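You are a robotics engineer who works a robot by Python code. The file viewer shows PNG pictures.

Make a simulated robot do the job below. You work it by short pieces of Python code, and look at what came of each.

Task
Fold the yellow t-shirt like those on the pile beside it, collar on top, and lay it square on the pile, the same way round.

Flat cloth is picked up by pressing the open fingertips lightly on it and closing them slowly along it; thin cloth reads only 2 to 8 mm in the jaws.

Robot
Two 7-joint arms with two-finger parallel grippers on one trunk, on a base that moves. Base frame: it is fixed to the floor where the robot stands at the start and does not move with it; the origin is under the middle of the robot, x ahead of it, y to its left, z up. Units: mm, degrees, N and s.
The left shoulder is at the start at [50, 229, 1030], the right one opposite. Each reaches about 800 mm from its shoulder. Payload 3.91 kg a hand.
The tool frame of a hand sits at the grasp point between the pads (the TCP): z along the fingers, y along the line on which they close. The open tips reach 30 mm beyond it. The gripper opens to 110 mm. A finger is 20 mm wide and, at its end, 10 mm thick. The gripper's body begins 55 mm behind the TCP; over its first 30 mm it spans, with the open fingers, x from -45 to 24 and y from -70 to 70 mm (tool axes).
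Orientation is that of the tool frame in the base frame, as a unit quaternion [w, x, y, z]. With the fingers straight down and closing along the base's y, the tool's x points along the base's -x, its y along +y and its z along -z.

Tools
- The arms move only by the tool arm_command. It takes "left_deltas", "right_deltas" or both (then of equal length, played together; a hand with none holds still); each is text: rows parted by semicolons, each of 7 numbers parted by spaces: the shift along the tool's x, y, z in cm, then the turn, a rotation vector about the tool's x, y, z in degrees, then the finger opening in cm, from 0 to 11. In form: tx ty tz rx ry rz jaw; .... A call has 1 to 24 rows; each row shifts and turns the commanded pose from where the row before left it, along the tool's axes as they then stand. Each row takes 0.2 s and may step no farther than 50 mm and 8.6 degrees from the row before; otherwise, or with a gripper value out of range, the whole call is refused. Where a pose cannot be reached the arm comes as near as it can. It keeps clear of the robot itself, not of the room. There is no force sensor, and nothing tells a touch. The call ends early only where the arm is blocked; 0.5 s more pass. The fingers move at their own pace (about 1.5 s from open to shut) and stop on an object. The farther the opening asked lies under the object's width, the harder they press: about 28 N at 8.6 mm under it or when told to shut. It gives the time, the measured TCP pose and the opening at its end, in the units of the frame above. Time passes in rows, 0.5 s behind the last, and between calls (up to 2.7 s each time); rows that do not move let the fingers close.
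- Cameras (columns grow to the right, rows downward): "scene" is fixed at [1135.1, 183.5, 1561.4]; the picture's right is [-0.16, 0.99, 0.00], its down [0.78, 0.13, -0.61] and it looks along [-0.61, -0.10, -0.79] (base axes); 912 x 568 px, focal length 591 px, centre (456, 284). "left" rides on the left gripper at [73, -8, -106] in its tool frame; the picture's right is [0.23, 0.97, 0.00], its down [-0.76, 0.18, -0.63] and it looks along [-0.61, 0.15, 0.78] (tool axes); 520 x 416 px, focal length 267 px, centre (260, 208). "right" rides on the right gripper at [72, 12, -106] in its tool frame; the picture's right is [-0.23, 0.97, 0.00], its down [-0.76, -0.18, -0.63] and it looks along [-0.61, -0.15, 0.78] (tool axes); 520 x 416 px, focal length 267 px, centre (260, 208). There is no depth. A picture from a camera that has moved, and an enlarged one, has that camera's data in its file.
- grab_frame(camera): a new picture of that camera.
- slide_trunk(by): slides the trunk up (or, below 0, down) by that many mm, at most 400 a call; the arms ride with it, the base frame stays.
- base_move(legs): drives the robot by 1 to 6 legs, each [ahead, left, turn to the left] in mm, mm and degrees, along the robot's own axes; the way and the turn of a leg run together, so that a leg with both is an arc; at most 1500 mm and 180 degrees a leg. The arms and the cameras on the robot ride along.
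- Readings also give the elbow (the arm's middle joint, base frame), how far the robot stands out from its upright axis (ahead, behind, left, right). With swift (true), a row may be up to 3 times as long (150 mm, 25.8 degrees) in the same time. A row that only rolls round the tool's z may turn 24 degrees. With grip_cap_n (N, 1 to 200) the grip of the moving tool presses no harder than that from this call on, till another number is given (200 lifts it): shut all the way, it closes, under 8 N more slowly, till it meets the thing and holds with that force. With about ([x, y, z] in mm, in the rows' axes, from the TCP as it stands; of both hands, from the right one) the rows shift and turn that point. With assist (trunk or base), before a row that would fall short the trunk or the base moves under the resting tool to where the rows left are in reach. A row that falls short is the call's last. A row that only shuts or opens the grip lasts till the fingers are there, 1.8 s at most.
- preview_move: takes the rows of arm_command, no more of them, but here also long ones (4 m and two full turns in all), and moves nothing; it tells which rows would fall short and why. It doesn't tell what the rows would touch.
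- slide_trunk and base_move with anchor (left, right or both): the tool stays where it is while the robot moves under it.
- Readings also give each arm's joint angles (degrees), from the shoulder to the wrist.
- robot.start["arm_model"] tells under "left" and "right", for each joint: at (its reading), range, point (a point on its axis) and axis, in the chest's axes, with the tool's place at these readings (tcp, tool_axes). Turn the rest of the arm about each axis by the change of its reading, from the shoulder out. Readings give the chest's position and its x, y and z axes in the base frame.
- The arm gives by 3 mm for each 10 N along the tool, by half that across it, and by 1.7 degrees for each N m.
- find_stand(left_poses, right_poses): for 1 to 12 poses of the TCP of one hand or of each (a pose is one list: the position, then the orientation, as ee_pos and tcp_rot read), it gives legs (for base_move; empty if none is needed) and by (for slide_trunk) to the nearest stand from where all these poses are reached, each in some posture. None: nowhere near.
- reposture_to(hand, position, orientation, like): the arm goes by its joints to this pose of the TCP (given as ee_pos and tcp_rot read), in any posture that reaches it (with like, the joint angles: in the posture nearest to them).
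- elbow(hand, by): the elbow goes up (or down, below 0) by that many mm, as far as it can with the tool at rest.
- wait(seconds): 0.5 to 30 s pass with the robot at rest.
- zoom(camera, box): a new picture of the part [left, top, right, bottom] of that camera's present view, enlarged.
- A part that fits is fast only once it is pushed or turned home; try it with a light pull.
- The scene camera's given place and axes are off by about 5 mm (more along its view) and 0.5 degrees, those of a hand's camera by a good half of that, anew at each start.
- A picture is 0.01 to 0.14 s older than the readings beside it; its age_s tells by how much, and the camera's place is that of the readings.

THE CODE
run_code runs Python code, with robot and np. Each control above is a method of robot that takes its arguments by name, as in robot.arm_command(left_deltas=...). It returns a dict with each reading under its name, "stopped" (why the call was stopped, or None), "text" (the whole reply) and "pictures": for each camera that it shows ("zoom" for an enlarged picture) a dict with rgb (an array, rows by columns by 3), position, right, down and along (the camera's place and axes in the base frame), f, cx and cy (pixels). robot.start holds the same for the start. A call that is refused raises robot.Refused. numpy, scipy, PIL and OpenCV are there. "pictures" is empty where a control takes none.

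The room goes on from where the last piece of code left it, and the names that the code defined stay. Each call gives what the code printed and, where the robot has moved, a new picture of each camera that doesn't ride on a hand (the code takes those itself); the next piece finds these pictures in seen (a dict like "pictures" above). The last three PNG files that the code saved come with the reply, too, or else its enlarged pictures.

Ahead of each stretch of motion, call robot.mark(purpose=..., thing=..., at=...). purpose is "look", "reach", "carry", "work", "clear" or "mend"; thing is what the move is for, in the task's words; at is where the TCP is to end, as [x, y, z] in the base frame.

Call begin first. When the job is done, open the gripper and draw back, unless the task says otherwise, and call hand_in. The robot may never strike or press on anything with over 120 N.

Request:
begin()

```text
The code runs in /workdir/runs/start0.
time_s: 0.0
left_ee_pos: [418.1, 232.8, 1117.0]
left_tcp_rot: [-0.003, 0.003, 1.0, 0.001]
left_grip_width: 110.0
left_joint angles: [127.6, 44.3, -91.0, 89.5, -61.4, 114.8, -129.0]
left_elbow: [237.1, 430.9, 1174.0]
right_ee_pos: [400.6, -109.6, 1101.2]
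right_tcp_rot: [0.002, -0.001, 1.0, 0.004]
right_grip_width: 110.0
right_joint angles: [115.1, 28.5, -74.1, 92.0, -64.6, 115.1, -107.6]
right_elbow: [303.2, -360.0, 1153.9]
trunk travel left (down, up): [-250.0, 253.0]
robot x, y, heading: [-0.4, 0.2, 0.1]
stands out: [470.0, 300.0, 500.0, 430.0]
chest position: [-0.1, 0.0, 1029.9]
chest axes: [[1.0, 0.0, 0.0], [0.0, 1.0, 0.0], [0.0, 0.0, 1.0]]
at 0 s; pictures: scene
```

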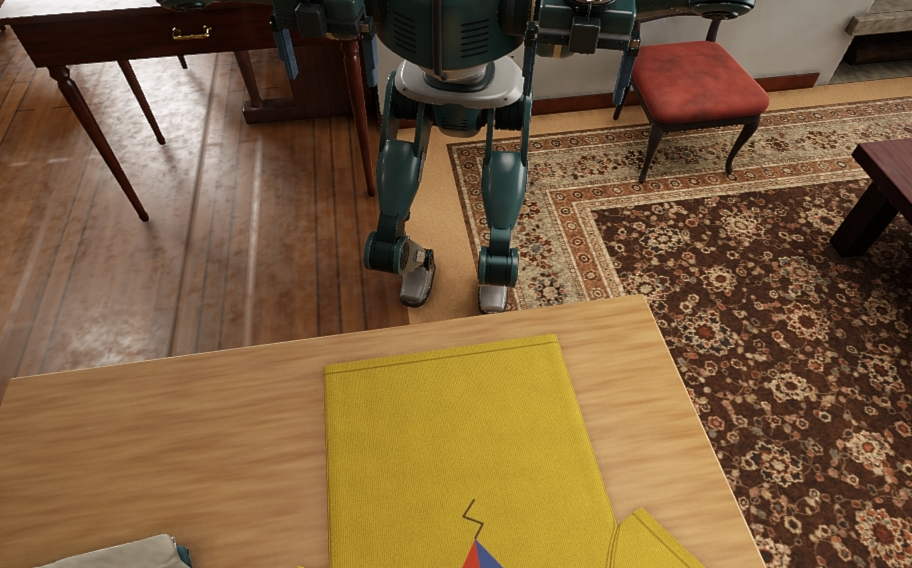

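```python
from PIL import Image
import json
print({k:v for k,v in robot.start.items() if k not in ('pictures',)})
def save(p,name): Image.fromarray(p['rgb']).save(name)
P={}
for c in ['left','right']:
    r=robot.grab_frame(camera=c)
    p=r['pictures'][c]; P[c]=p
    print({k:v for k,v in p.items() if k!='rgb'})
    Image.fromarray(p['rgb']).resize((1040,832),Image.LANCZOS).save(c+'.png')
print({k:v for k,v in robot.start['pictures']['scene'].items() if k!='rgb'})
```

```text
{'stopped': None, 'text': 'time_s: 0.0\nleft_ee_pos: [418.1, 232.8, 1117.0]\nleft_tcp_rot: [-0.003, 0.003, 1.0, 0.001]\nleft_grip_width: 110.0\nleft_joint angles: [127.6, 44.3, -91.0, 89.5, -61.4, 114.8, -129.0]\nleft_elbow: [237.1, 430.9, 1174.0]\nright_ee_pos: [400.6, -109.6, 1101.2]\nright_tcp_rot: [0.002, -0.001, 1.0, 0.004]\nright_grip_width: 110.0\nright_joint angles: [115.1, 28.5, -74.1, 92.0, -64.6, 115.1, -107.6]\nright_elbow: [303.2, -360.0, 1153.9]\ntrunk travel left (down, up): [-250.0, 253.0]\nrobot x, y, heading: [-0.4, 0.2, 0.1]\nstands out: [470.0, 300.0, 500.0, 430.0]\nchest position: [-0.1, 0.0, 1029.9]\nchest axes: [[1.0, 0.0, 0.0], [0.0, 1.0, 0.0], [0.0, 0.0, 1.0]]', 'time_s': 0.0, 'left_ee_pos': [418.1, 232.8, 1117.0], 'left_tcp_rot': [-0.003, 0.003, 1.0, 0.001], 'left_grip_width': 110.0, 'left_joint angles': [127.6, 44.3, -91.0, 89.5, -61.4, 114.8, -129.0], 'left_elbow': [237.1, 430.9, 1174.0], 'right_ee_pos': [400.6, -109.6, 1101.2], 'right_tcp_rot': [0.002, -0.001, 1.0, 0.004], 'right_grip_width': 110.0, 'right_joint angles': [115.1, 28.5, -74.1, 92.0, -64.6, 115.1, -107.6], 'right_elbow': [303.2, -360.0, 1153.9], 'trunk travel left (down, up)': [-250.0, 253.0], 'robot x, y, heading': [-0.4, 0.2, 0.1], 'stands out': [470.0, 300.0, 500.0, 430.0], 'chest position': [-0.1, 0.0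, 1029.9], 'chest axes': [[1.0, 0.0, 0.0], [0.0, 1.0, 0.0], [0.0, 0.0, 1.0]], 'arm_model': {'left': {'at': [127.59, 44.27, -91.01, 89.52, -61.43, 114.83, -128.98], 'range': [[-66.0, 170.0], [-23.0, 147.0], [-147.0, 147.0], [2.0, 144.0], [-164.0, 164.0], [-115.0, 115.0], [-172.0, 172.0]], 'point': [[50.0, 164.6, 0.0], [50.0, 229.0, 0.0], [102.8, 293.9, 40.6], [237.2, 431.1, 143.6], [303.0, 377.0, 192.2], [419.0, 232.2, 276.9], [418.8, 232.3, 221.9]], 'axis': [[0.0, -1.0, 0.0], [-0.61, 0.0, 0.7924], [-0.5674, -0.6981, -0.4368], [0.6001, 0.0127, -0.7998], [-0.5686, 0.71, -0.4154], [0.7811, 0.6244, -0.0021], [0.0047, -0.0025, 1.0]], 'slides': [False, False, False, False, False, False, False], 'tcp': [418.1, 232.7, 86.9], 'tool_axes': [[-1.0, 0.0059, 0.0047], [0.0059, 1.0, 0.0025], [-0.0047, 0.0025, -1.0]]}, 'right': {'at': [115.1, 28.53, -74.06, 92.02, -64.58, 115.08, -107.64], 'range': [[-66.0, 170.0], [-23.0, 147.0], [-147.0, 147.0], [2.0, 144.0], [-164.0, 164.0], [-115.0, 115.0], [-172.0, 172.0]], 'point': [[50.0, -164.6, 0.0], [50.0, -229.0, 0.0], [124.0, -273.4, 34.7], [302.6, -360.2, 124.4], [344.8, -286.4, 173.4], [400.1, -110.8, 261.2], [400.2, -110.4, 206.2]], 'axis': [[0.0, -1.0, 0.0], [0.4241, 0.0, -0.9056], [0.7956, -0.4776, 0.3726], [-0.5266, -0.2413, 0.8152], [0.2711, 0.8611, 0.43], [-0.9538, 0.3006, -0.0006], [0.0026, 0.0064, -1.0]], 'slides': [False, False, False, False, False, False, False], 'tcp': [400.6, -109.6, 71.2], 'tool_axes': [[-1.0, -0.0026, -0.0026], [-0.0026, 1.0, 0.0063], [0.0026, 0.0064, -1.0]]}}}
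{'position': array([ 345. ,  225.7, 1222.2]), 'right': array([-0.2284,  0.9736,  0.002 ]), 'down': array([0.7613, 0.1773, 0.6237]), 'along': array([ 0.6068,  0.1439, -0.7817]), 'f': 267.3, 'cx': 260.0, 'cy': 208.0, 'age_s': 0.024}
{'position': array([ 327.8,  -98.4, 1207.4]), 'right': array([0.2297, 0.9733, 0.0047]), 'down': array([ 0.7568, -0.1816,  0.6278]), 'along': array([ 0.6119, -0.1407, -0.7783]), 'f': 267.3, 'cx': 260.0, 'cy': 208.0, 'age_s': 0.044}
{'position': array([1135.1,  183.5, 1561.4]), 'right': array([-0.163 ,  0.9866,  0.    ]), 'down': array([ 0.778 ,  0.1286, -0.6149]), 'along': array([-0.6067, -0.1002, -0.7886]), 'f': 591.0, 'cx': 456.0, 'cy': 284.0, 'age_s': 0.06}
at 0 s; pictures: left.png, right.png
```

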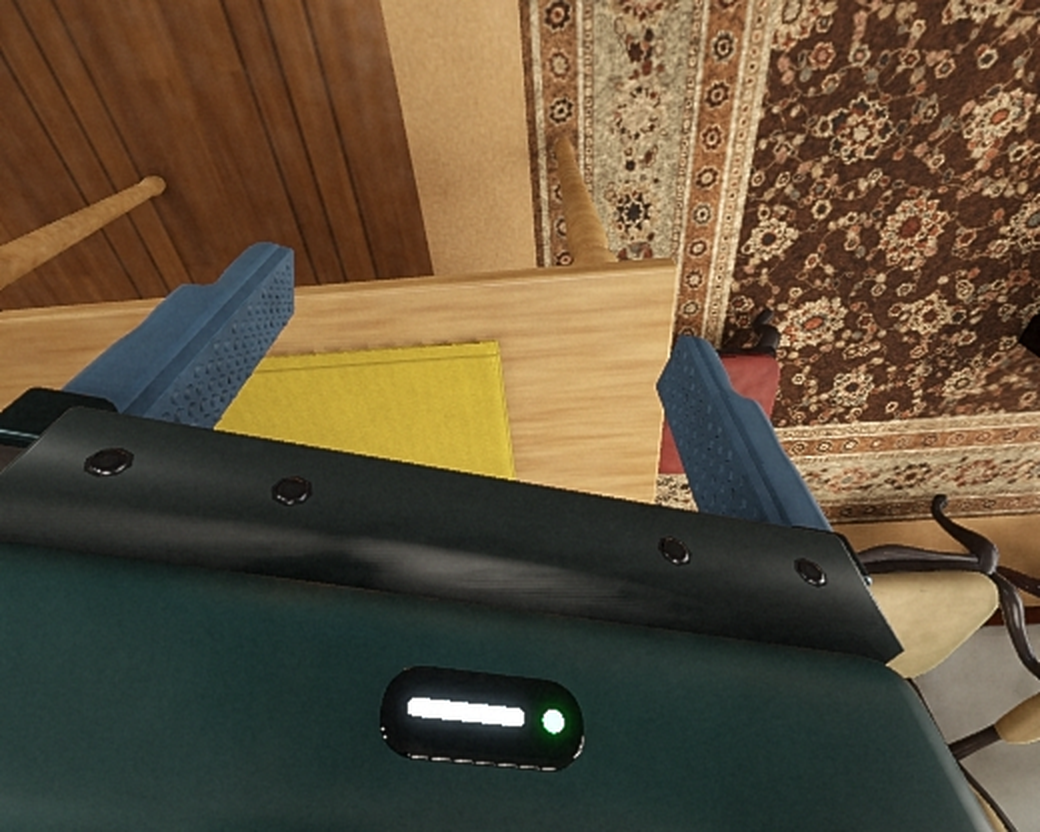

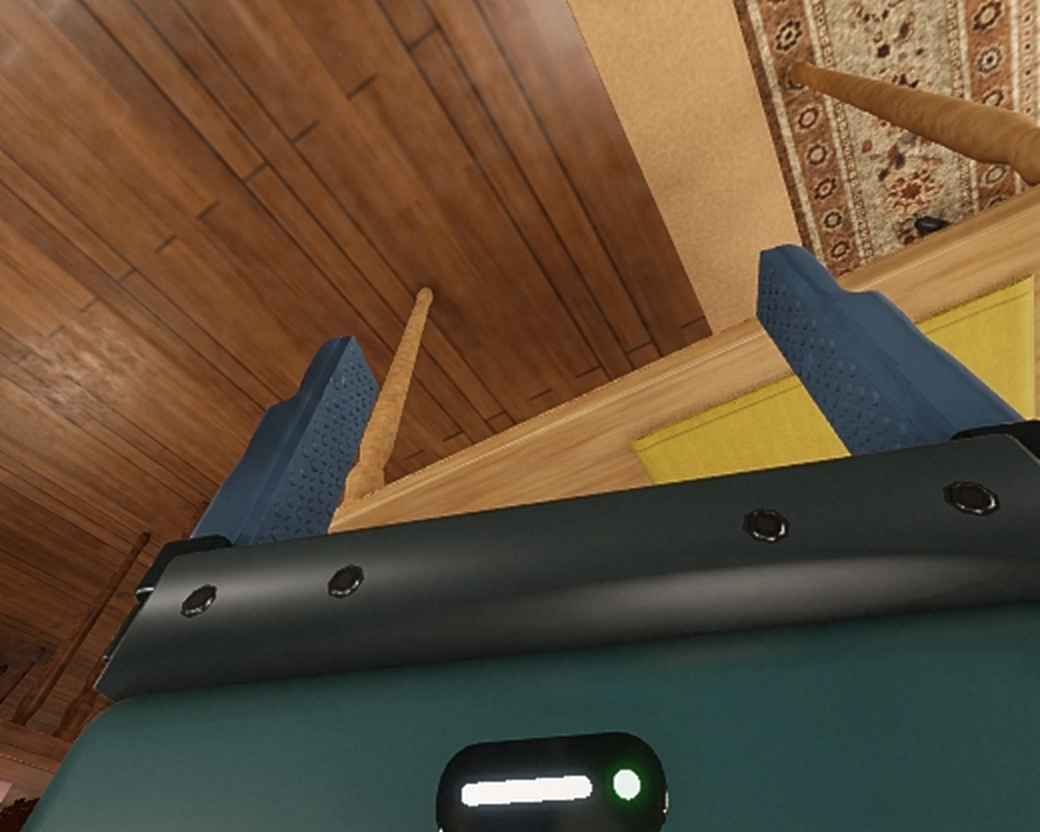

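```python
S=robot.start['pictures']['scene']
def ray(p,u,v):
    d=np.array(p['along'])+np.array(p['right'])*(u-p['cx'])/p['f']+np.array(p['down'])*(v-p['cy'])/p['f']
    return np.array(p['position'],float),d/np.linalg.norm(d)
def tri(*obs):
    A=np.zeros((3,3));b=np.zeros(3)
    rs=[ray(*o) for o in obs]
    for o,d in rs:
        M=np.eye(3)-np.outer(d,d);A+=M;b+=M@o
    x=np.linalg.solve(A,b)
    return x.round(1),[round(float(np.linalg.norm(np.cross(x-o,d))),1) for o,d in rs]
def onz(p,u,v,z):
    o,d=ray(p,u,v);return o+d*(z-o[2])/d[2]
def proj(p,X):
    X=np.array(X,float)-p['position'];z=X@p['along']
    return np.stack([p['cx']+p['f']*(X@p['right'])/z,p['cy']+p['f']*(X@p['down'])/z],-1)
print(tri((S,555.5,334.5),(P['left'],248.7,171),(P['right'],516.5,137.5)))
print(tri((S,325,366.5),(P['right'],316,220)))
print(tri((S,643,295),(P['left'],337.5,131)))
z=robot.zoom(camera='scene',box=[0,418,240,568]); save(z['pictures']['zoom'],'z1.png')
z=robot.zoom(camera='scene',box=[280,268,760,568]); save(z['pictures']['zoom'],'z2.png')
print({k:v for k,v in z['pictures']['zoom'].items() if k!='rgb'}, z['pictures']['zoom']['rgb'].shape)
```

```text
(array([606.1, 263.5, 788.5]), [10.9, 5.2, 9.9])
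(array([723.2, -75.3, 784.6]), [8.5, 8.5])
(array([496.4, 399.1, 769.2]), [3.2, 3.2])
{'position': array([1135.1,  183.5, 1561.4]), 'right': array([-0.163 ,  0.9866,  0.    ]), 'down': array([ 0.778 ,  0.1286, -0.6149]), 'along': array([-0.6067, -0.1002, -0.7886]), 'f': 1119.0, 'cx': 334.8, 'cy': 30.3, 'age_s': 0.06} (568, 912, 3)
at 0 s; pictures: z1.png, z2.png
```

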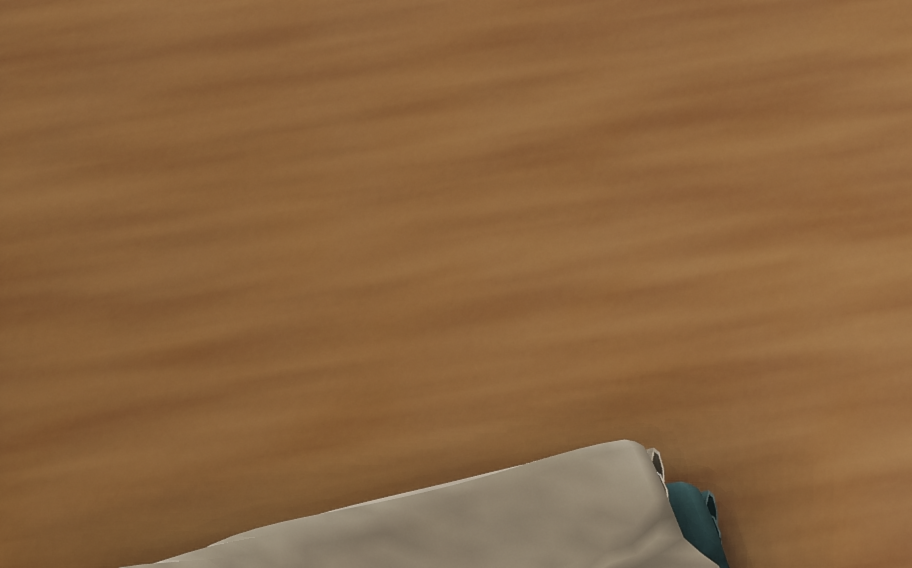

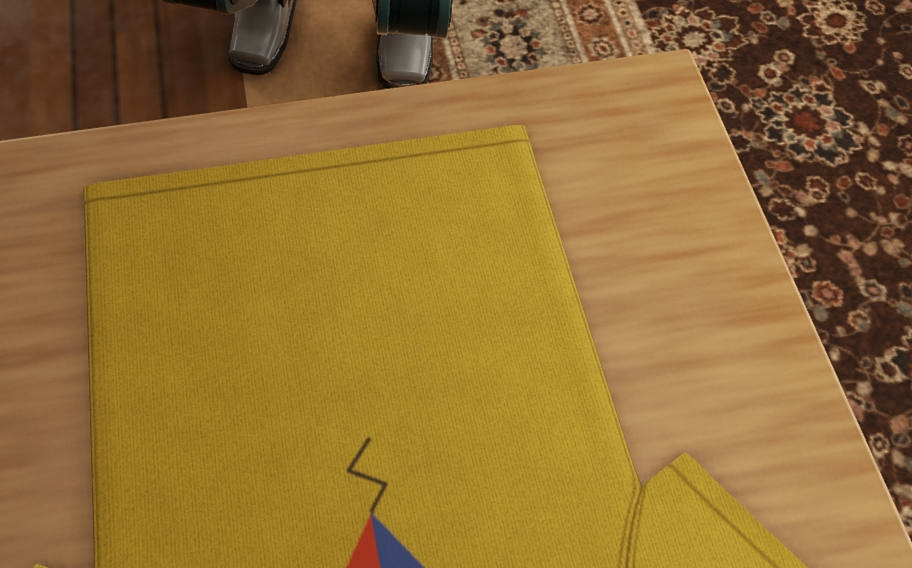

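```python
import cv2
def ortho(p,z,xr=(350,1400),yr=(-900,600),s=0.7,grid=100):
    # up = +x, left = +y
    H=int((xr[1]-xr[0])*s);W=int((yr[1]-yr[0])*s)
    xs=xr[1]-(np.arange(H)+.5)/s; ys=yr[1]-(np.arange(W)+.5)/s
    X,Y=np.meshgrid(xs,ys,indexing='ij')
    Q=np.stack([X,Y,np.full_like(X,z)],-1)
    uv=proj(p,Q).astype(np.float32)
    front=((Q-p['position'])@p['along'])>1
    uv[~front]=-10
    im=cv2.remap(p['rgb'],uv[...,0]-.5,uv[...,1]-.5,cv2.INTER_CUBIC)
    if grid:
        im=im.copy();ov=im.copy()
        for x in range(int(np.ceil(xr[0]/grid))*grid,xr[1],grid):
            r=int((xr[1]-x)*s);cv2.line(ov,(0,r),(W,r),(0,255,255),1)
        for y in range(int(np.ceil(yr[0]/grid))*grid,yr[1],grid):
            c=int((yr[1]-y)*s);cv2.line(ov,(c,0),(c,H),(0,255,255),1)
        im=cv2.addWeighted(ov,.35,im,.65,0)
        for x in range(int(np.ceil(xr[0]/grid))*grid,xr[1],grid):
            r=int((xr[1]-x)*s);cv2.putText(im,str(x),(2,r-2),0,.4,(255,255,255),1)
        for y in range(int(np.ceil(yr[0]/grid))*grid,yr[1],grid):
            c=int((yr[1]-y)*s);cv2.putText(im,str(y),(c+2,12),0,.4,(255,255,255),1)
    return im
Image.fromarray(ortho(S,775)).save('o.png')
for n,(u,v) in dict(hemL=(555.5,334.5),hemR=(325,366.5),tabL=(643,295),tabR=(11,378),pitL=(618,524),slvL=(641,507),slvR=(299,565),pile=(165,534),tabL2=(765,567)).items():
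    print(n,onz(S,u,v,775).round(0))
```

```text
hemL [604. 255. 775.]
hemR [720. -87. 775.]
tabL [502. 394. 775.]
tabR [ 816. -546.  775.]
pitL [881. 352. 775.]
slvL [855. 382. 775.]
slvR [994. -36. 775.]
pile [ 987. -215.  775.]
tabL2 [903. 530. 775.]
at 0 s; pictures: o.png
```

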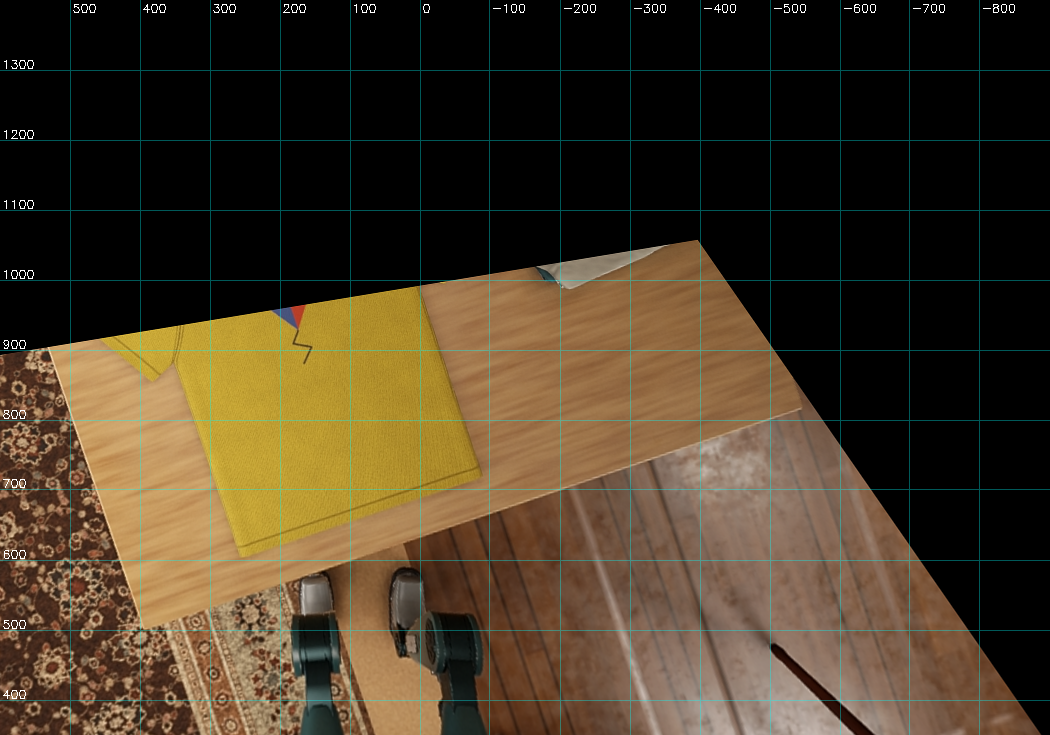

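```python
z=robot.zoom(camera='scene',box=[200,0,720,324]); Z=z['pictures']['zoom']
im=Z['rgb'].copy()
for x,col in [(0,(255,255,0)),(100,(0,255,0)),(200,(0,255,255))]:
    for zz in range(0,1100,100):
        u,v=proj(Z,[x,0,zz]); cv2.circle(im,(int(u),int(v)),2,col,-1); cv2.putText(im,str(zz),(int(u)+3,int(v)),0,.35,col,1)
Image.fromarray(im).save('z1.png')
import inspect
print([m for m in dir(robot) if not m.startswith('_')])
```

```text
['Refused', 'start']
at 0 s; pictures: z1.png
```

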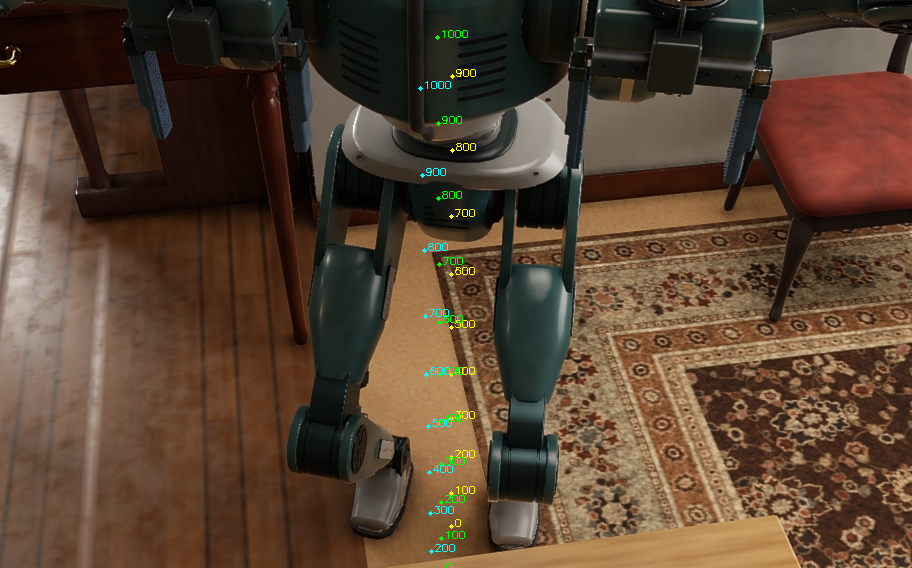

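```python
TH=np.radians(18.5)
U=np.array([np.cos(TH),np.sin(TH),0]);V=np.array([-np.sin(TH),np.cos(TH),0]);ZZ=np.array([0,0,1.])
def B(u,v,z=0): return U*u+V*v+ZZ*z
def T(X): X=np.array(X,float); return np.stack([X@U,X@V,X@ZZ],-1)
def show(r,keys=('stopped','time_s','left_ee_pos','left_tcp_rot','left_grip_width','right_ee_pos','right_tcp_rot','right_grip_width','robot x, y, heading','chest position')):
    print({k:r.get(k) for k in keys})
tgt=B(350,-150)
th=TH; c,s=np.cos(-th/2),np.sin(-th/2)
leg=np.array([[c,-s],[s,c]])@tgt[:2]/(np.sin(th/2)/(th/2))
print(tgt,leg)
robot.mark(purpose='reach',thing='yellow t-shirt',at=list(map(float,(tgt+B(418,233,1117)).round())))
r=robot.base_move(legs=[[float(leg[0]),float(leg[1]),18.4]])
print(r['text'])
R=r
def grab(tag=''):
    for c in ['left','right']:
        p=robot.grab_frame(camera=c)['pictures'][c]; P[c]=p
        Image.fromarray(p['rgb']).resize((1040,832),Image.LANCZOS).save(c+tag+'.png')
P0=dict(P)
grab()
```

```text
[379.50897778 -31.19191854   0.        ] [371.17036667 -92.18950402]
time_s: 2.7
left_ee_pos: [707.3, 318.6, 1116.9]
left_tcp_rot: [-0.003, -0.155, 0.988, 0.001]
left_grip_width: 110.0
left_joint angles: [127.6, 44.3, -91.0, 89.5, -61.4, 114.8, -129.0]
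left_elbow: [473.2, 451.0, 1173.9]
right_ee_pos: [797.4, -11.6, 1101.2]
right_tcp_rot: [0.0, -0.159, 0.987, 0.004]
right_grip_width: 110.0
right_joint angles: [115.1, 28.5, -74.1, 92.0, -64.6, 115.1, -107.6]
right_elbow: [781.9, -279.8, 1154.1]
trunk travel left (down, up): [-250.0, 253.0]
robot x, y, heading: [384.3, -28.6, 18.3]
stands out: [470.0, 300.0, 500.0, 430.0]
chest position: [382.9, -32.8, 1030.2]
chest axes: [[0.95, 0.3122, -0.0002], [-0.3122, 0.95, 0.0], [0.0002, 0.0, 1.0]]
at 3 s; pictures: scene, left.png, right.png
```

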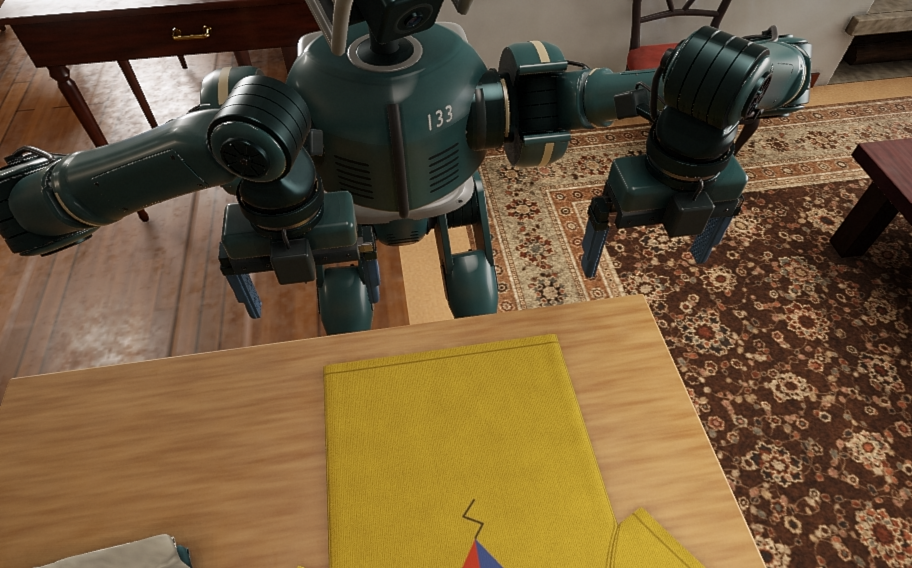

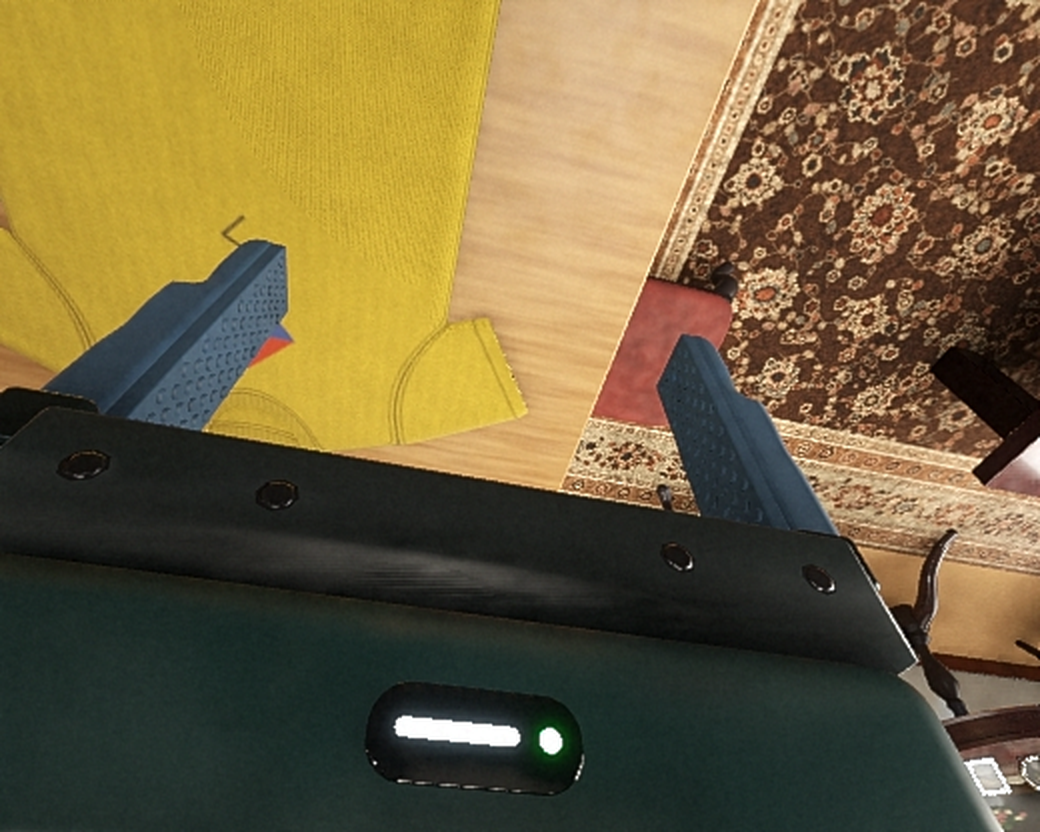

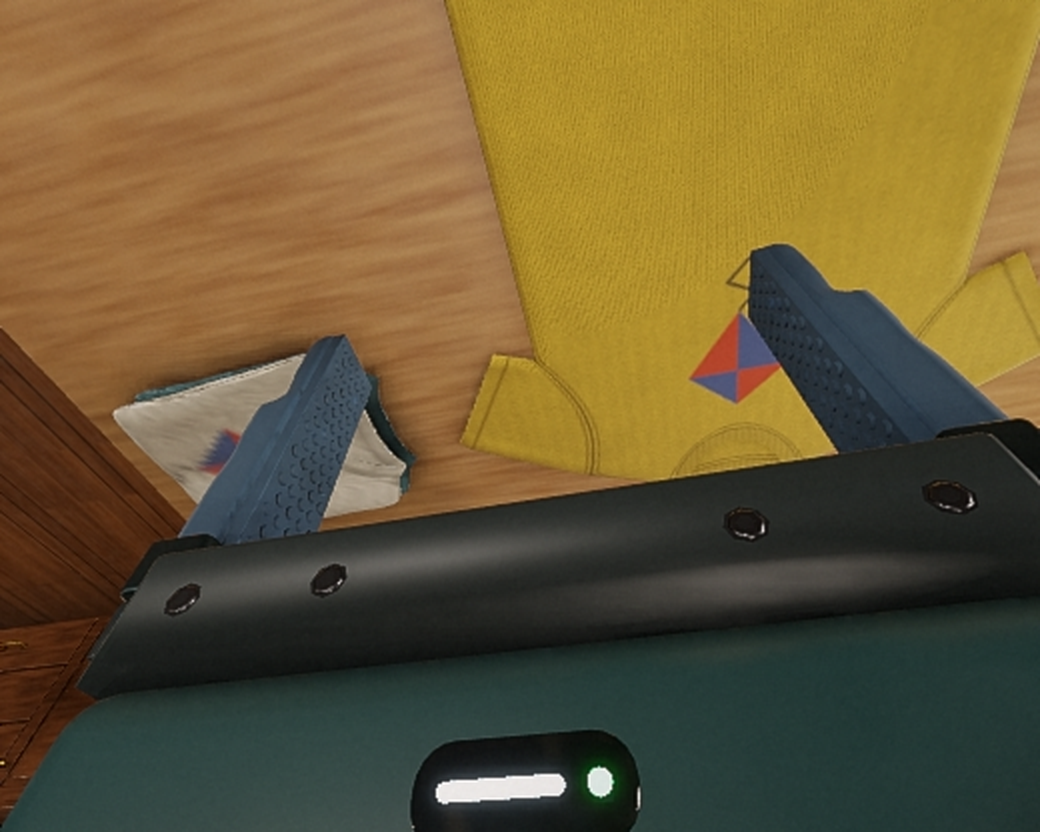

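```python
P1=dict(P)
def orthoT(p,z,ur=(550,1300),vr=(-850,280),s=0.9,grid=50,lab=100):
    H=int((ur[1]-ur[0])*s);W=int((vr[1]-vr[0])*s)
    us=ur[1]-(np.arange(H)+.5)/s; vs=vr[1]-(np.arange(W)+.5)/s
    X,Y=np.meshgrid(us,vs,indexing='ij')
    Q=X[...,None]*U+Y[...,None]*V+z*ZZ
    uv=proj(p,Q).astype(np.float32)
    front=((Q-p['position'])@p['along'])>1
    uv[~front]=-10
    im=cv2.remap(p['rgb'],uv[...,0]-.5,uv[...,1]-.5,cv2.INTER_CUBIC)
    if grid:
        im=im.copy();ov=im.copy()
        for x in range(int(np.ceil(ur[0]/grid))*grid,ur[1],grid):
            r=int((ur[1]-x)*s);cv2.line(ov,(0,r),(W,r),(0,255,255),1)
        for y in range(int(np.ceil(vr[0]/grid))*grid,vr[1],grid):
            c=int((vr[1]-y)*s);cv2.line(ov,(c,0),(c,H),(0,255,255),1)
        im=cv2.addWeighted(ov,.25,im,.75,0)
        for x in range(int(np.ceil(ur[0]/lab))*lab,ur[1],lab):
            r=int((ur[1]-x)*s);cv2.putText(im,str(x),(2,r-2),0,.4,(255,255,255),1)
        for y in range(int(np.ceil(vr[0]/lab))*lab,vr[1],lab):
            c=int((vr[1]-y)*s);cv2.putText(im,str(y),(c+2,12),0,.4,(255,255,255),1)
    return im
Image.fromarray(orthoT(P['left'],775)).save('ol.png')
Image.fromarray(orthoT(P['right'],775)).save('or.png')
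z=robot.zoom(camera='right',box=[45,150,225,294]); ZP1=z['pictures']['zoom']; save(ZP1,'z1.png'); print(ZP1['rgb'].shape)
```

```text
(416, 520, 3)
at 3 s; pictures: ol.png, or.png, z1.png
```

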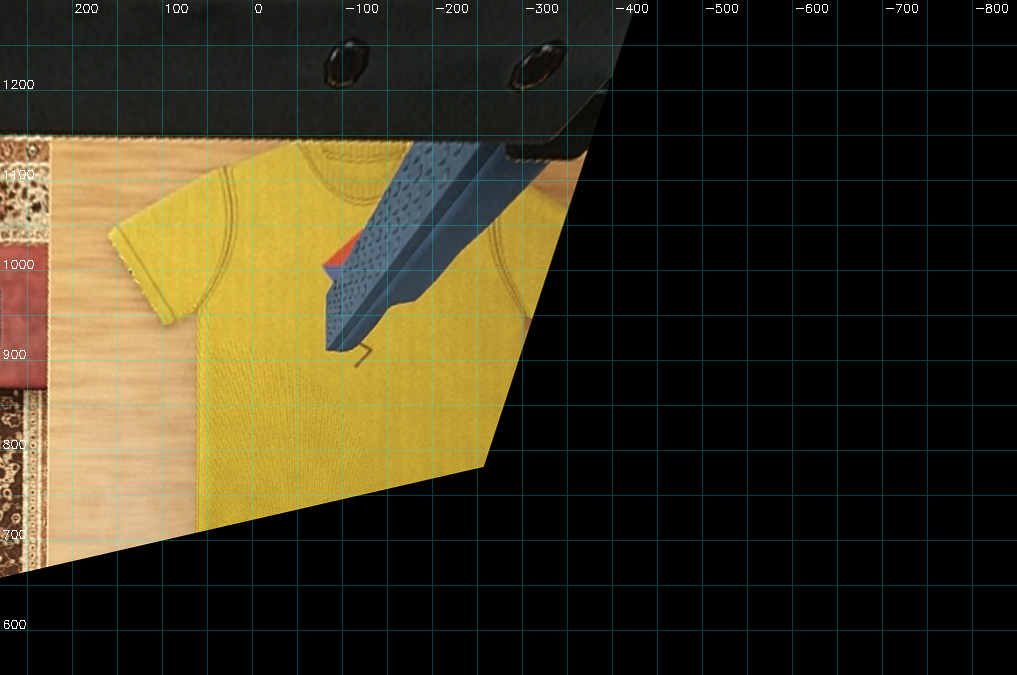

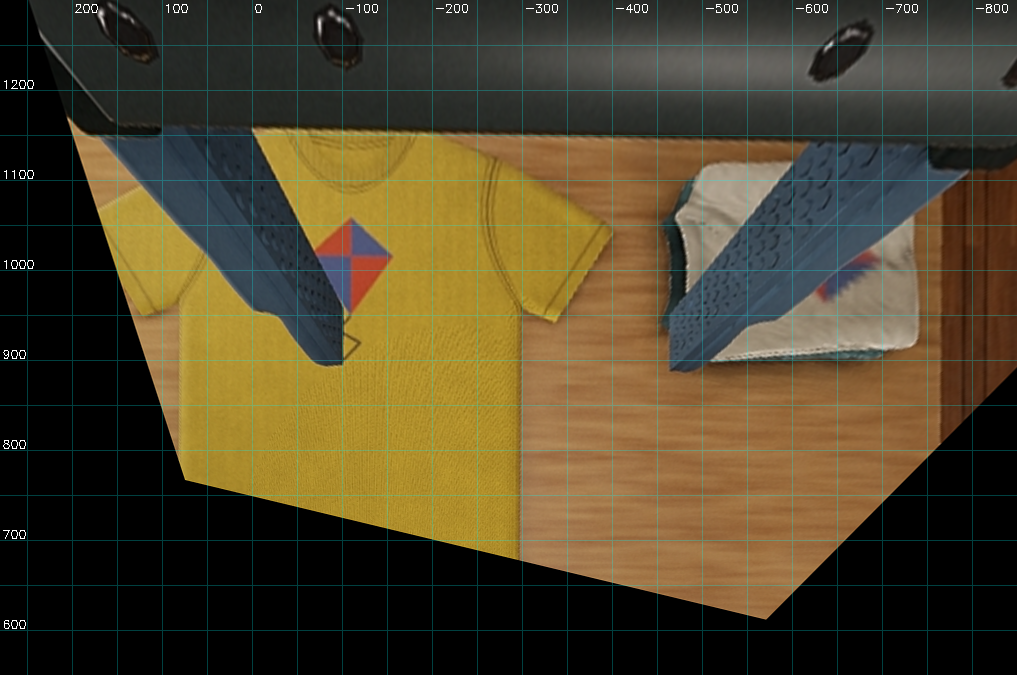

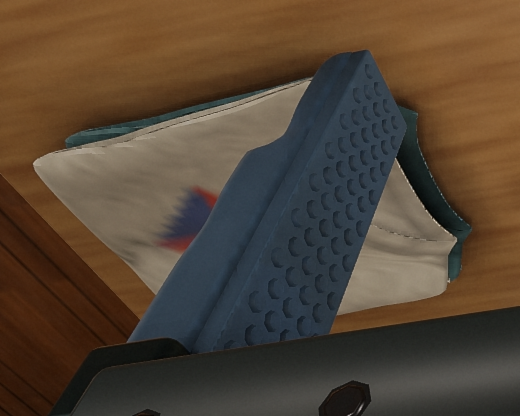

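```python
def zoom(cam,box,name=None,up=1):
    p=robot.zoom(camera=cam,box=box)['pictures']['zoom']
    if name:
        im=Image.fromarray(p['rgb'])
        if up!=1: im=im.resize((im.width*up,im.height*up),Image.LANCZOS)
        im.save(name)
    return p
ZL1=zoom('left',[90,90,290,250],'z1.png',2)
ZR1=zoom('right',[220,110,420,270],'z2.png',2)
ZR2=zoom('right',[360,90,520,218],'z3.png',2)
```

```text
at 3 s; pictures: z1.png, z2.png, z3.png
```

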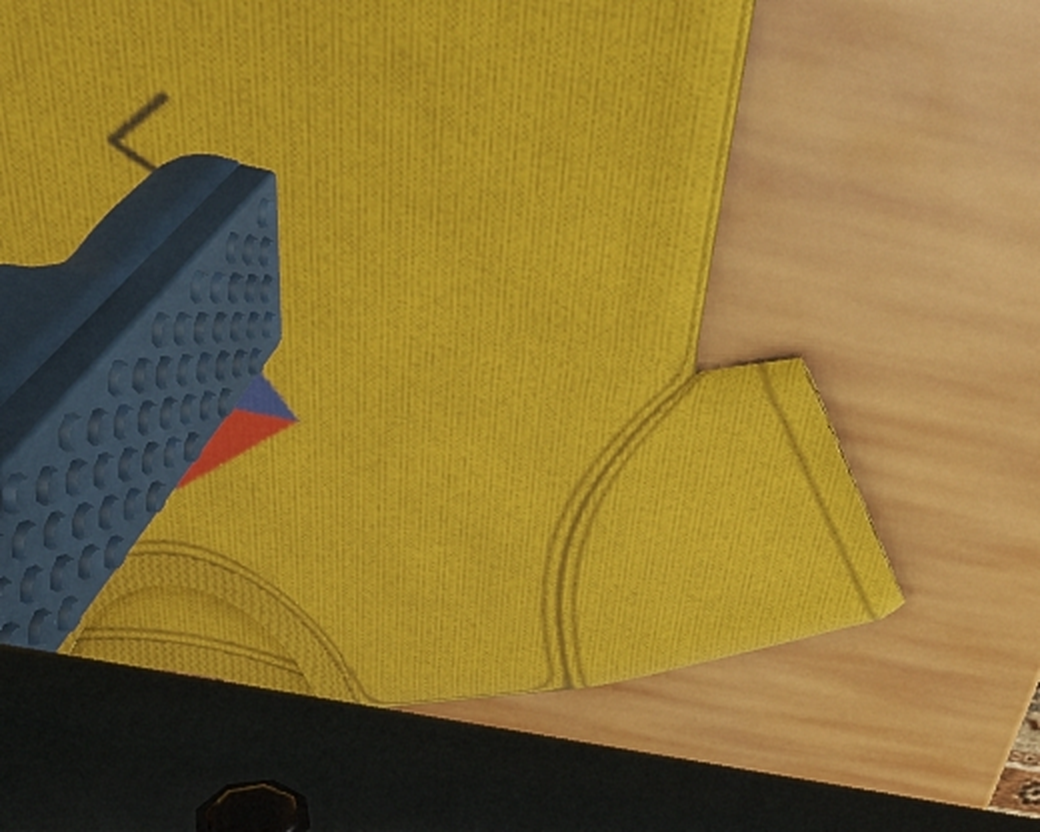

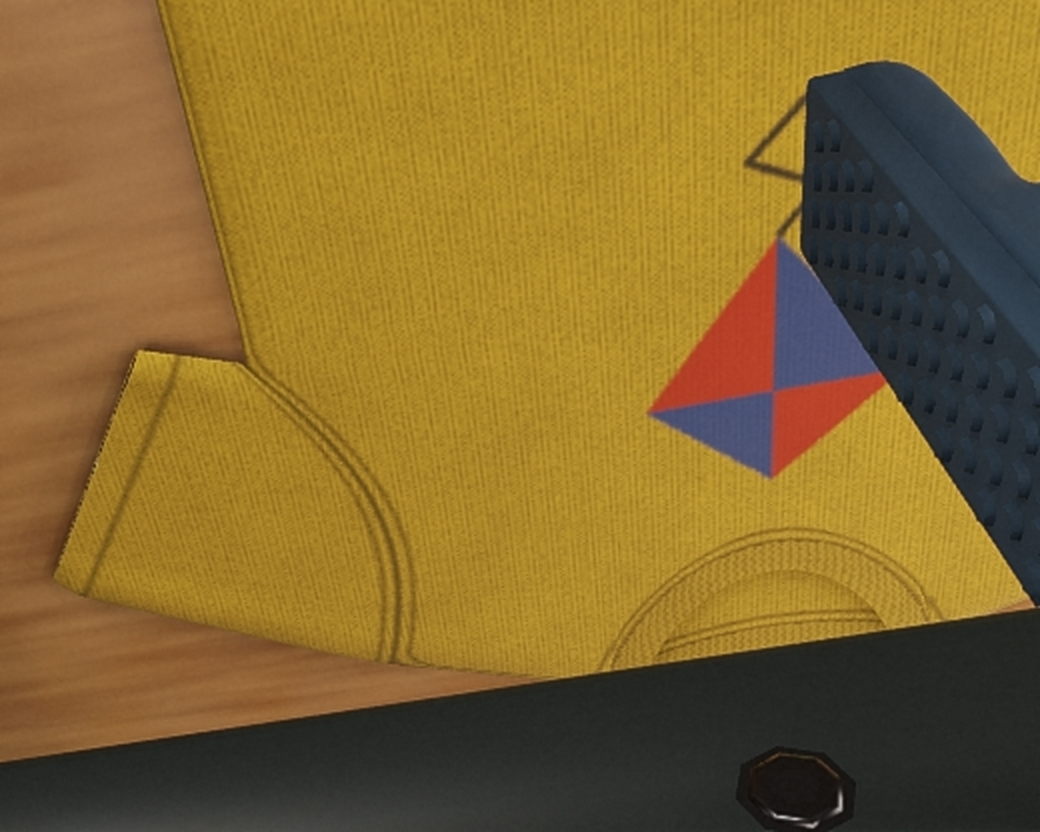

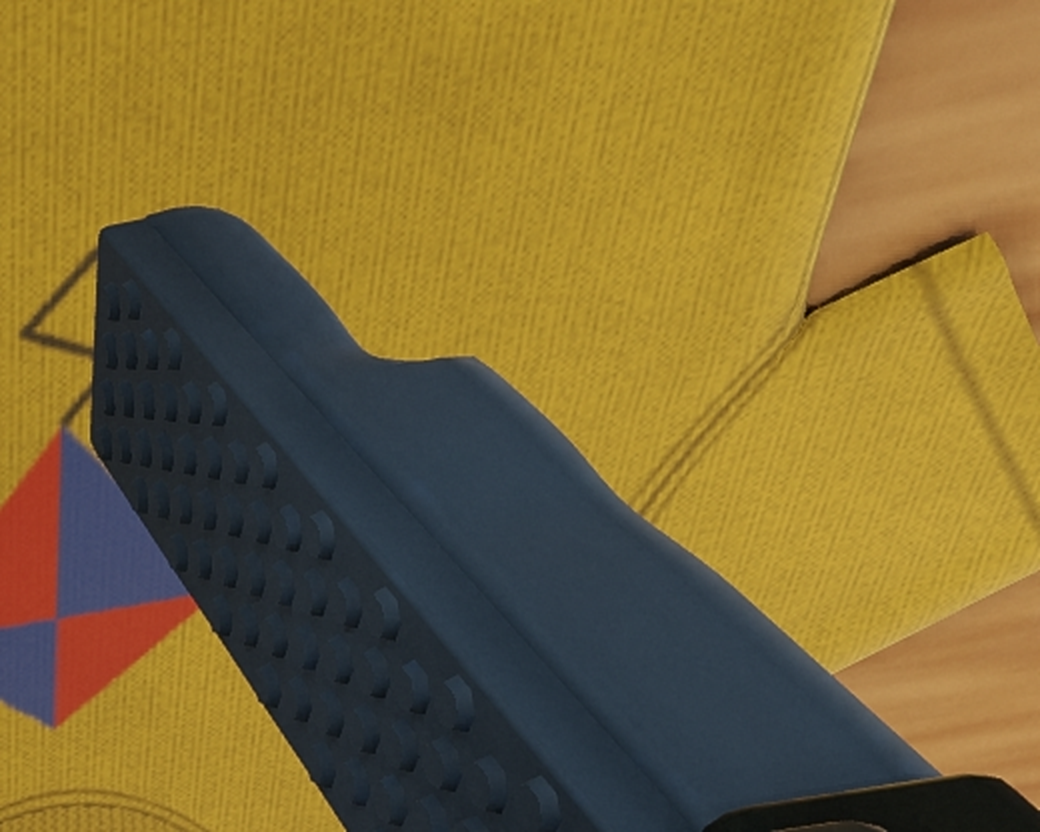

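```python
def h(p,u,v): return (p,u/2,v/2)
Z2=dict(position=S['position'],right=S['right'],down=S['down'],along=S['along'],f=1119.0,cx=334.8,cy=30.3)
obs={
'tail1':[h(ZL1,110,140),h(ZR1,747,162),(Z2,348,470)],
'pitL':[h(ZL1,696,372),h(ZR2,806,317),(Z2,641,486)],
'slvL':[h(ZL1,803,358),h(ZR2,988,233),(Z2,685,452)],
'collar':[h(ZL1,172,587),h(ZR1,792,570)],
'kitebot':[h(ZR1,779,237),(Z2,372,513)],
'slvR':[h(ZR1,138,350),(Z2,36,564)],
}
for k,o in obs.items():
    x,e=tri(*o); print(k,T(x).round(1),e)
    if len(o)==3:
        x,e=tri(*o[:2]); print('   hands only',T(x).round(1),e)
for zz in (785,790):
  print(zz)
  for n,o in dict(tipL=h(ZL1,905,602),shL=h(ZL1,572,687),neckL=h(ZL1,375,706),lowL=h(ZL1,803,358),pitL=h(ZL1,696,372),tipR=h(ZR1,54,576),shR=h(ZR1,393,662),lowR=h(ZR1,138,350),pitR=h(ZR1,246,362),kite=h(ZR1,774,392),hemL=(S,555.5,334.5),hemR=(S,325,366.5),tabL=(S,643,295),tabR=(S,11,378)).items():
    print(' ',n,T(onz(*o,zz)).round(0))
S1=seen['scene']
Zb=zoom('scene',[250,0,570,340],'z1.png')
print(Zb['rgb'].shape)
```

```text
tail1 [ 908.8 -131.4  786.7] [4.2, 7.7, 9.5]
   hands only [ 905.5 -125.7  793. ] [2.8, 2.8]
pitL [948.2  59.4 790.8] [5.2, 8.7, 10.5]
   hands only [942.5  62.3 799.9] [3.8, 3.8]
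slvL [932.4  94.3 794.6] [5.2, 8.2, 10.2]
   hands only [927.4  96.6 803.1] [3.7, 3.7]
collar [1068.1 -114.4  811.7] [3.9, 3.9]
kitebot [ 938.9 -123.3  794.9] [7.6, 7.6]
slvR [ 935.6 -341.3  786.2] [6.4, 6.4]
785
  tipL [1030.  158.  785.]
  shL [1104.   33.  785.]
  neckL [1134.  -47.  785.]
  lowL [933.  98. 785.]
  pitL [947.  62. 785.]
  tipR [1032. -397.  785.]
  shR [1114. -270.  785.]
  lowR [ 936. -335.  785.]
  pitR [ 950. -299.  785.]
  kite [1008. -113.  785.]
  hemL [660.  47. 785.]
  hemR [ 661. -309.  785.]
  tabL [608. 209. 785.]
  tabR [ 607. -769.  785.]
790
  tipL [1026.  157.  790.]
  shL [1100.   33.  790.]
  neckL [1129.  -46.  790.]
  lowL [930.  98. 790.]
  pitL [944.  62. 790.]
  tipR [1028. -395.  790.]
  shR [1108. -270.  790.]
  lowR [ 933. -334.  790.]
  pitR [ 947. -298.  790.]
  kite [1005. -115.  790.]
  hemL [663.  46. 790.]
  hemR [ 664. -309.  790.]
  tabL [612. 207. 790.]
  tabR [ 610. -766.  790.]
(568, 912, 3)
at 3 s; pictures: z1.png
```

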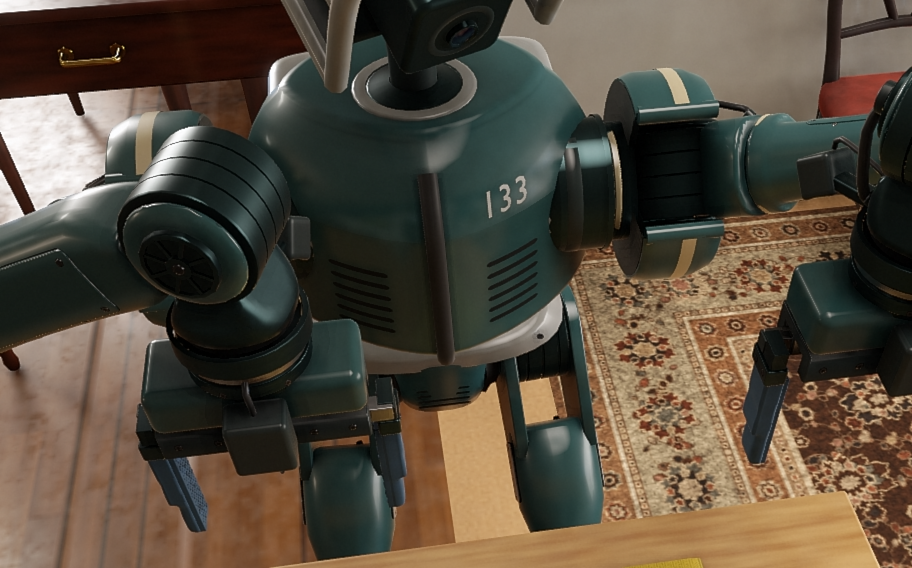

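```python
def in_chest(p,r):
    A=np.array(r['chest axes']); c=np.array(r['chest position'])-[0,0,1030]
    q=dict(p); q['position']=A@(np.array(p['position'])-c)
    for k in ('right','down','along'): q[k]=A@np.array(p[k])
    return q
Za=in_chest(Z,robot.start); Zc=in_chest(Zb,R)
for n,a,b in [('bar',(428,138),(446,363)),('plate',(440,187),(440,372)),('screw',(536,173),(540,336)),('thigh',(535,266),(555,422)),('pelvis',(450,240),(445,410)),('rthigh',(350,246),(345,447))]:
    print(n,tri((Za,*a),(Zc,*b)))
print(T([*R['robot x, y, heading'][:2],0]),T(R['chest position']),T(R['left_ee_pos']),T(R['right_ee_pos']))
# table edge thickness from first hand pictures
Image.fromarray(P0['right']['rgb'][20:290,140:520]).resize((1140,810),Image.LANCZOS).save('a.png')
for n,o in dict(footR=h(P0['right'],425,290),footL=h(P0['right'],795,72),footR2=h(P0['left'],160,183),footL2=h(P0['left'],565,140)).items():
    print(n,T(onz(*o,0)).round(0))
```

```text
bar (array([123. ,  -8.8, 894.2]), [1.5, 1.5])
plate (array([-16.3, -16.1, 734.8]), [3.3, 3.3])
screw (array([-41.8, 106. , 751.4]), [1.4, 1.4])
thigh (array([-13.8, 119. , 624.2]), [4.8, 4.8])
pelvis (array([-78.6, -13.2, 600.1]), [2.8, 2.8])
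rthigh (array([ -11. , -142.9,  626.8]), [5.5, 5.5])
[ 355.36586752 -149.062236      0.        ] [ 352.70553485 -152.60096883 1030.2       ] [ 771.84258486   77.70633307 1116.9       ] [ 752.51254865 -264.01928742 1101.2       ]
footR [ 653. -694.   -0.]
footL [670. 186.   0.]
footR2 [ 653. -700.    0.]
footL2 [650. 177.   0.]
at 3 s; pictures: a.png
```

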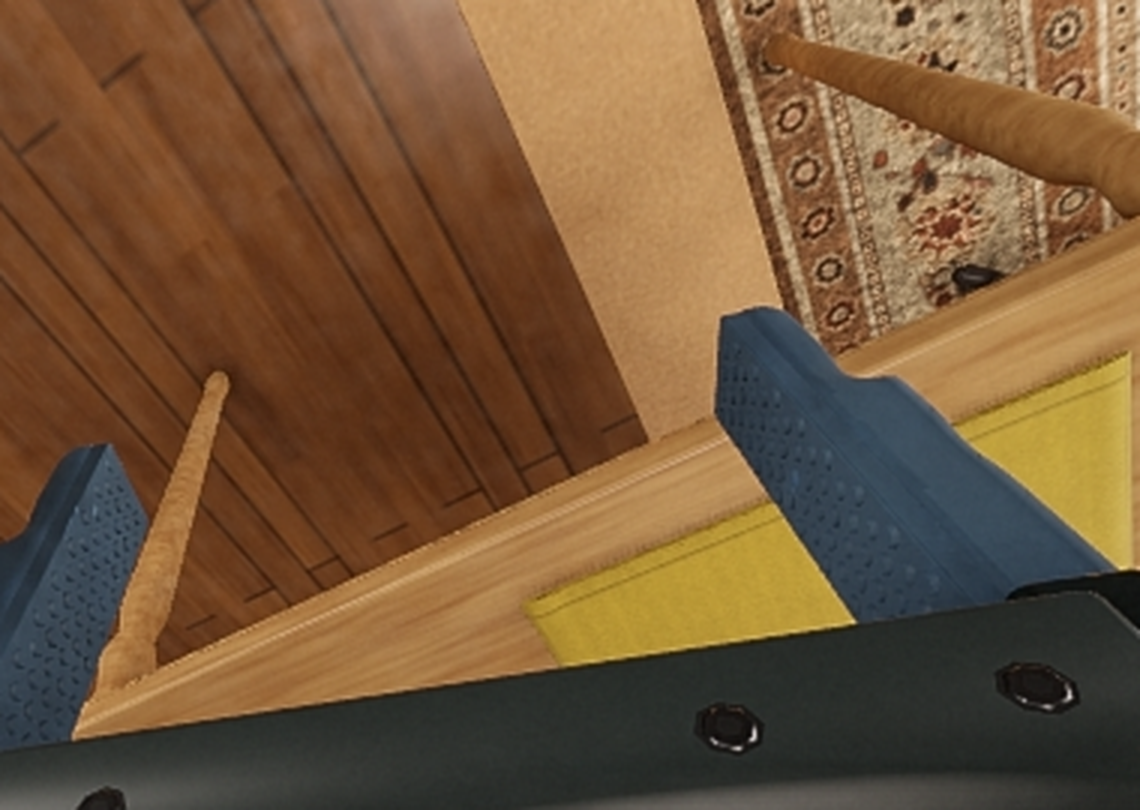

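```python
from scipy.spatial.transform import Rotation as Rot, Slerp
from scipy.interpolate import PchipInterpolator, CubicSpline
RT=np.stack([U,V,ZZ],1)   # table axes -> base
def q2R(q): return Rot.from_quat([q[1],q[2],q[3],q[0]]).as_matrix()
def R2q(M): q=Rot.from_matrix(M).as_quat(); return [float(q[3]),float(q[0]),float(q[1]),float(q[2])]
def ori(yaw=0,tilt=0,tdir=0):
    # table frame; yaw 0: tool x=-u,y=+v,z=down; fingers lean by tilt toward azimuth tdir (0=+u, 90=+v)
    M=Rot.from_euler('z',yaw,degrees=True).as_matrix()@np.diag([-1.,1,-1])
    a=np.radians(tdir); ax=np.array([np.sin(a),-np.cos(a),0])
    return Rot.from_rotvec(ax*np.radians(tilt)).as_matrix()@M
def cur(r,hand): return T(r[hand+'_ee_pos']),RT.T@q2R(r[hand+'_tcp_rot'])
def tip(r,hand):
    p,M=cur(r,hand); return p+30*M[:,2]
def stand(r): 
    x,y,a=r['robot x, y, heading']; t=T([x,y,0]); return np.array([t[0],t[1],a-18.5])
def leg_to(s0,s1):
    d=np.array(s1[:2])-s0[:2]; th=np.radians(s1[2]-s0[2]); a=-(np.radians(s0[2])+th/2)
    l=np.array([[np.cos(a),-np.sin(a)],[np.sin(a),np.cos(a)]])@d
    if abs(th)>1e-4: l=l/(np.sin(th/2)/(th/2))
    return [round(float(l[0]),1),round(float(l[1]),1),round(float(np.degrees(th)),1)]
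def status(r):
    print('t',r['time_s'],'stopped',r['stopped'],'stand',stand(r).round(1),'chest z',r['chest position'][2])
    for hd in ('left','right'):
        p,M=cur(r,hd)
        print(hd,'tip',tip(r,hd).round(1),'z',M[:,2].round(3),'y',M[:,1].round(3),'jaw',r[hd+'_grip_width'],'q',r[hd+'_joint angles'],'elb',T(r[hd+'_elbow']).round(0))
def mark(purpose,thing,t): robot.mark(purpose=purpose,thing=thing,at=[float(round(x)) for x in B(*t)])
mark('reach','yellow t-shirt',(895,110,1117))
R=robot.base_move(legs=[leg_to(stand(R),(478,-118,0))])
status(R)
grab(); P2=dict(P)
```

```text
t 4.2 stopped None stand [ 4.711e+02 -1.242e+02 -1.000e-01] chest z 1030.0
left tip [ 893.4  109.7 1086.8] z [-0.006  0.001 -1.   ] y [0.01  1.    0.001] jaw 110.0 q [127.6, 44.3, -91.0, 89.5, -61.4, 114.8, -129.0] elb [ 714.  308. 1174.]
right tip [ 874.7 -232.  1071. ] z [ 0.001  0.008 -1.   ] y [0.001 1.    0.008] jaw 110.0 q [115.1, 28.5, -74.1, 92.0, -64.6, 115.1, -107.6] elb [ 776. -483. 1154.]
at 4 s; pictures: scene, left.png, right.png
```

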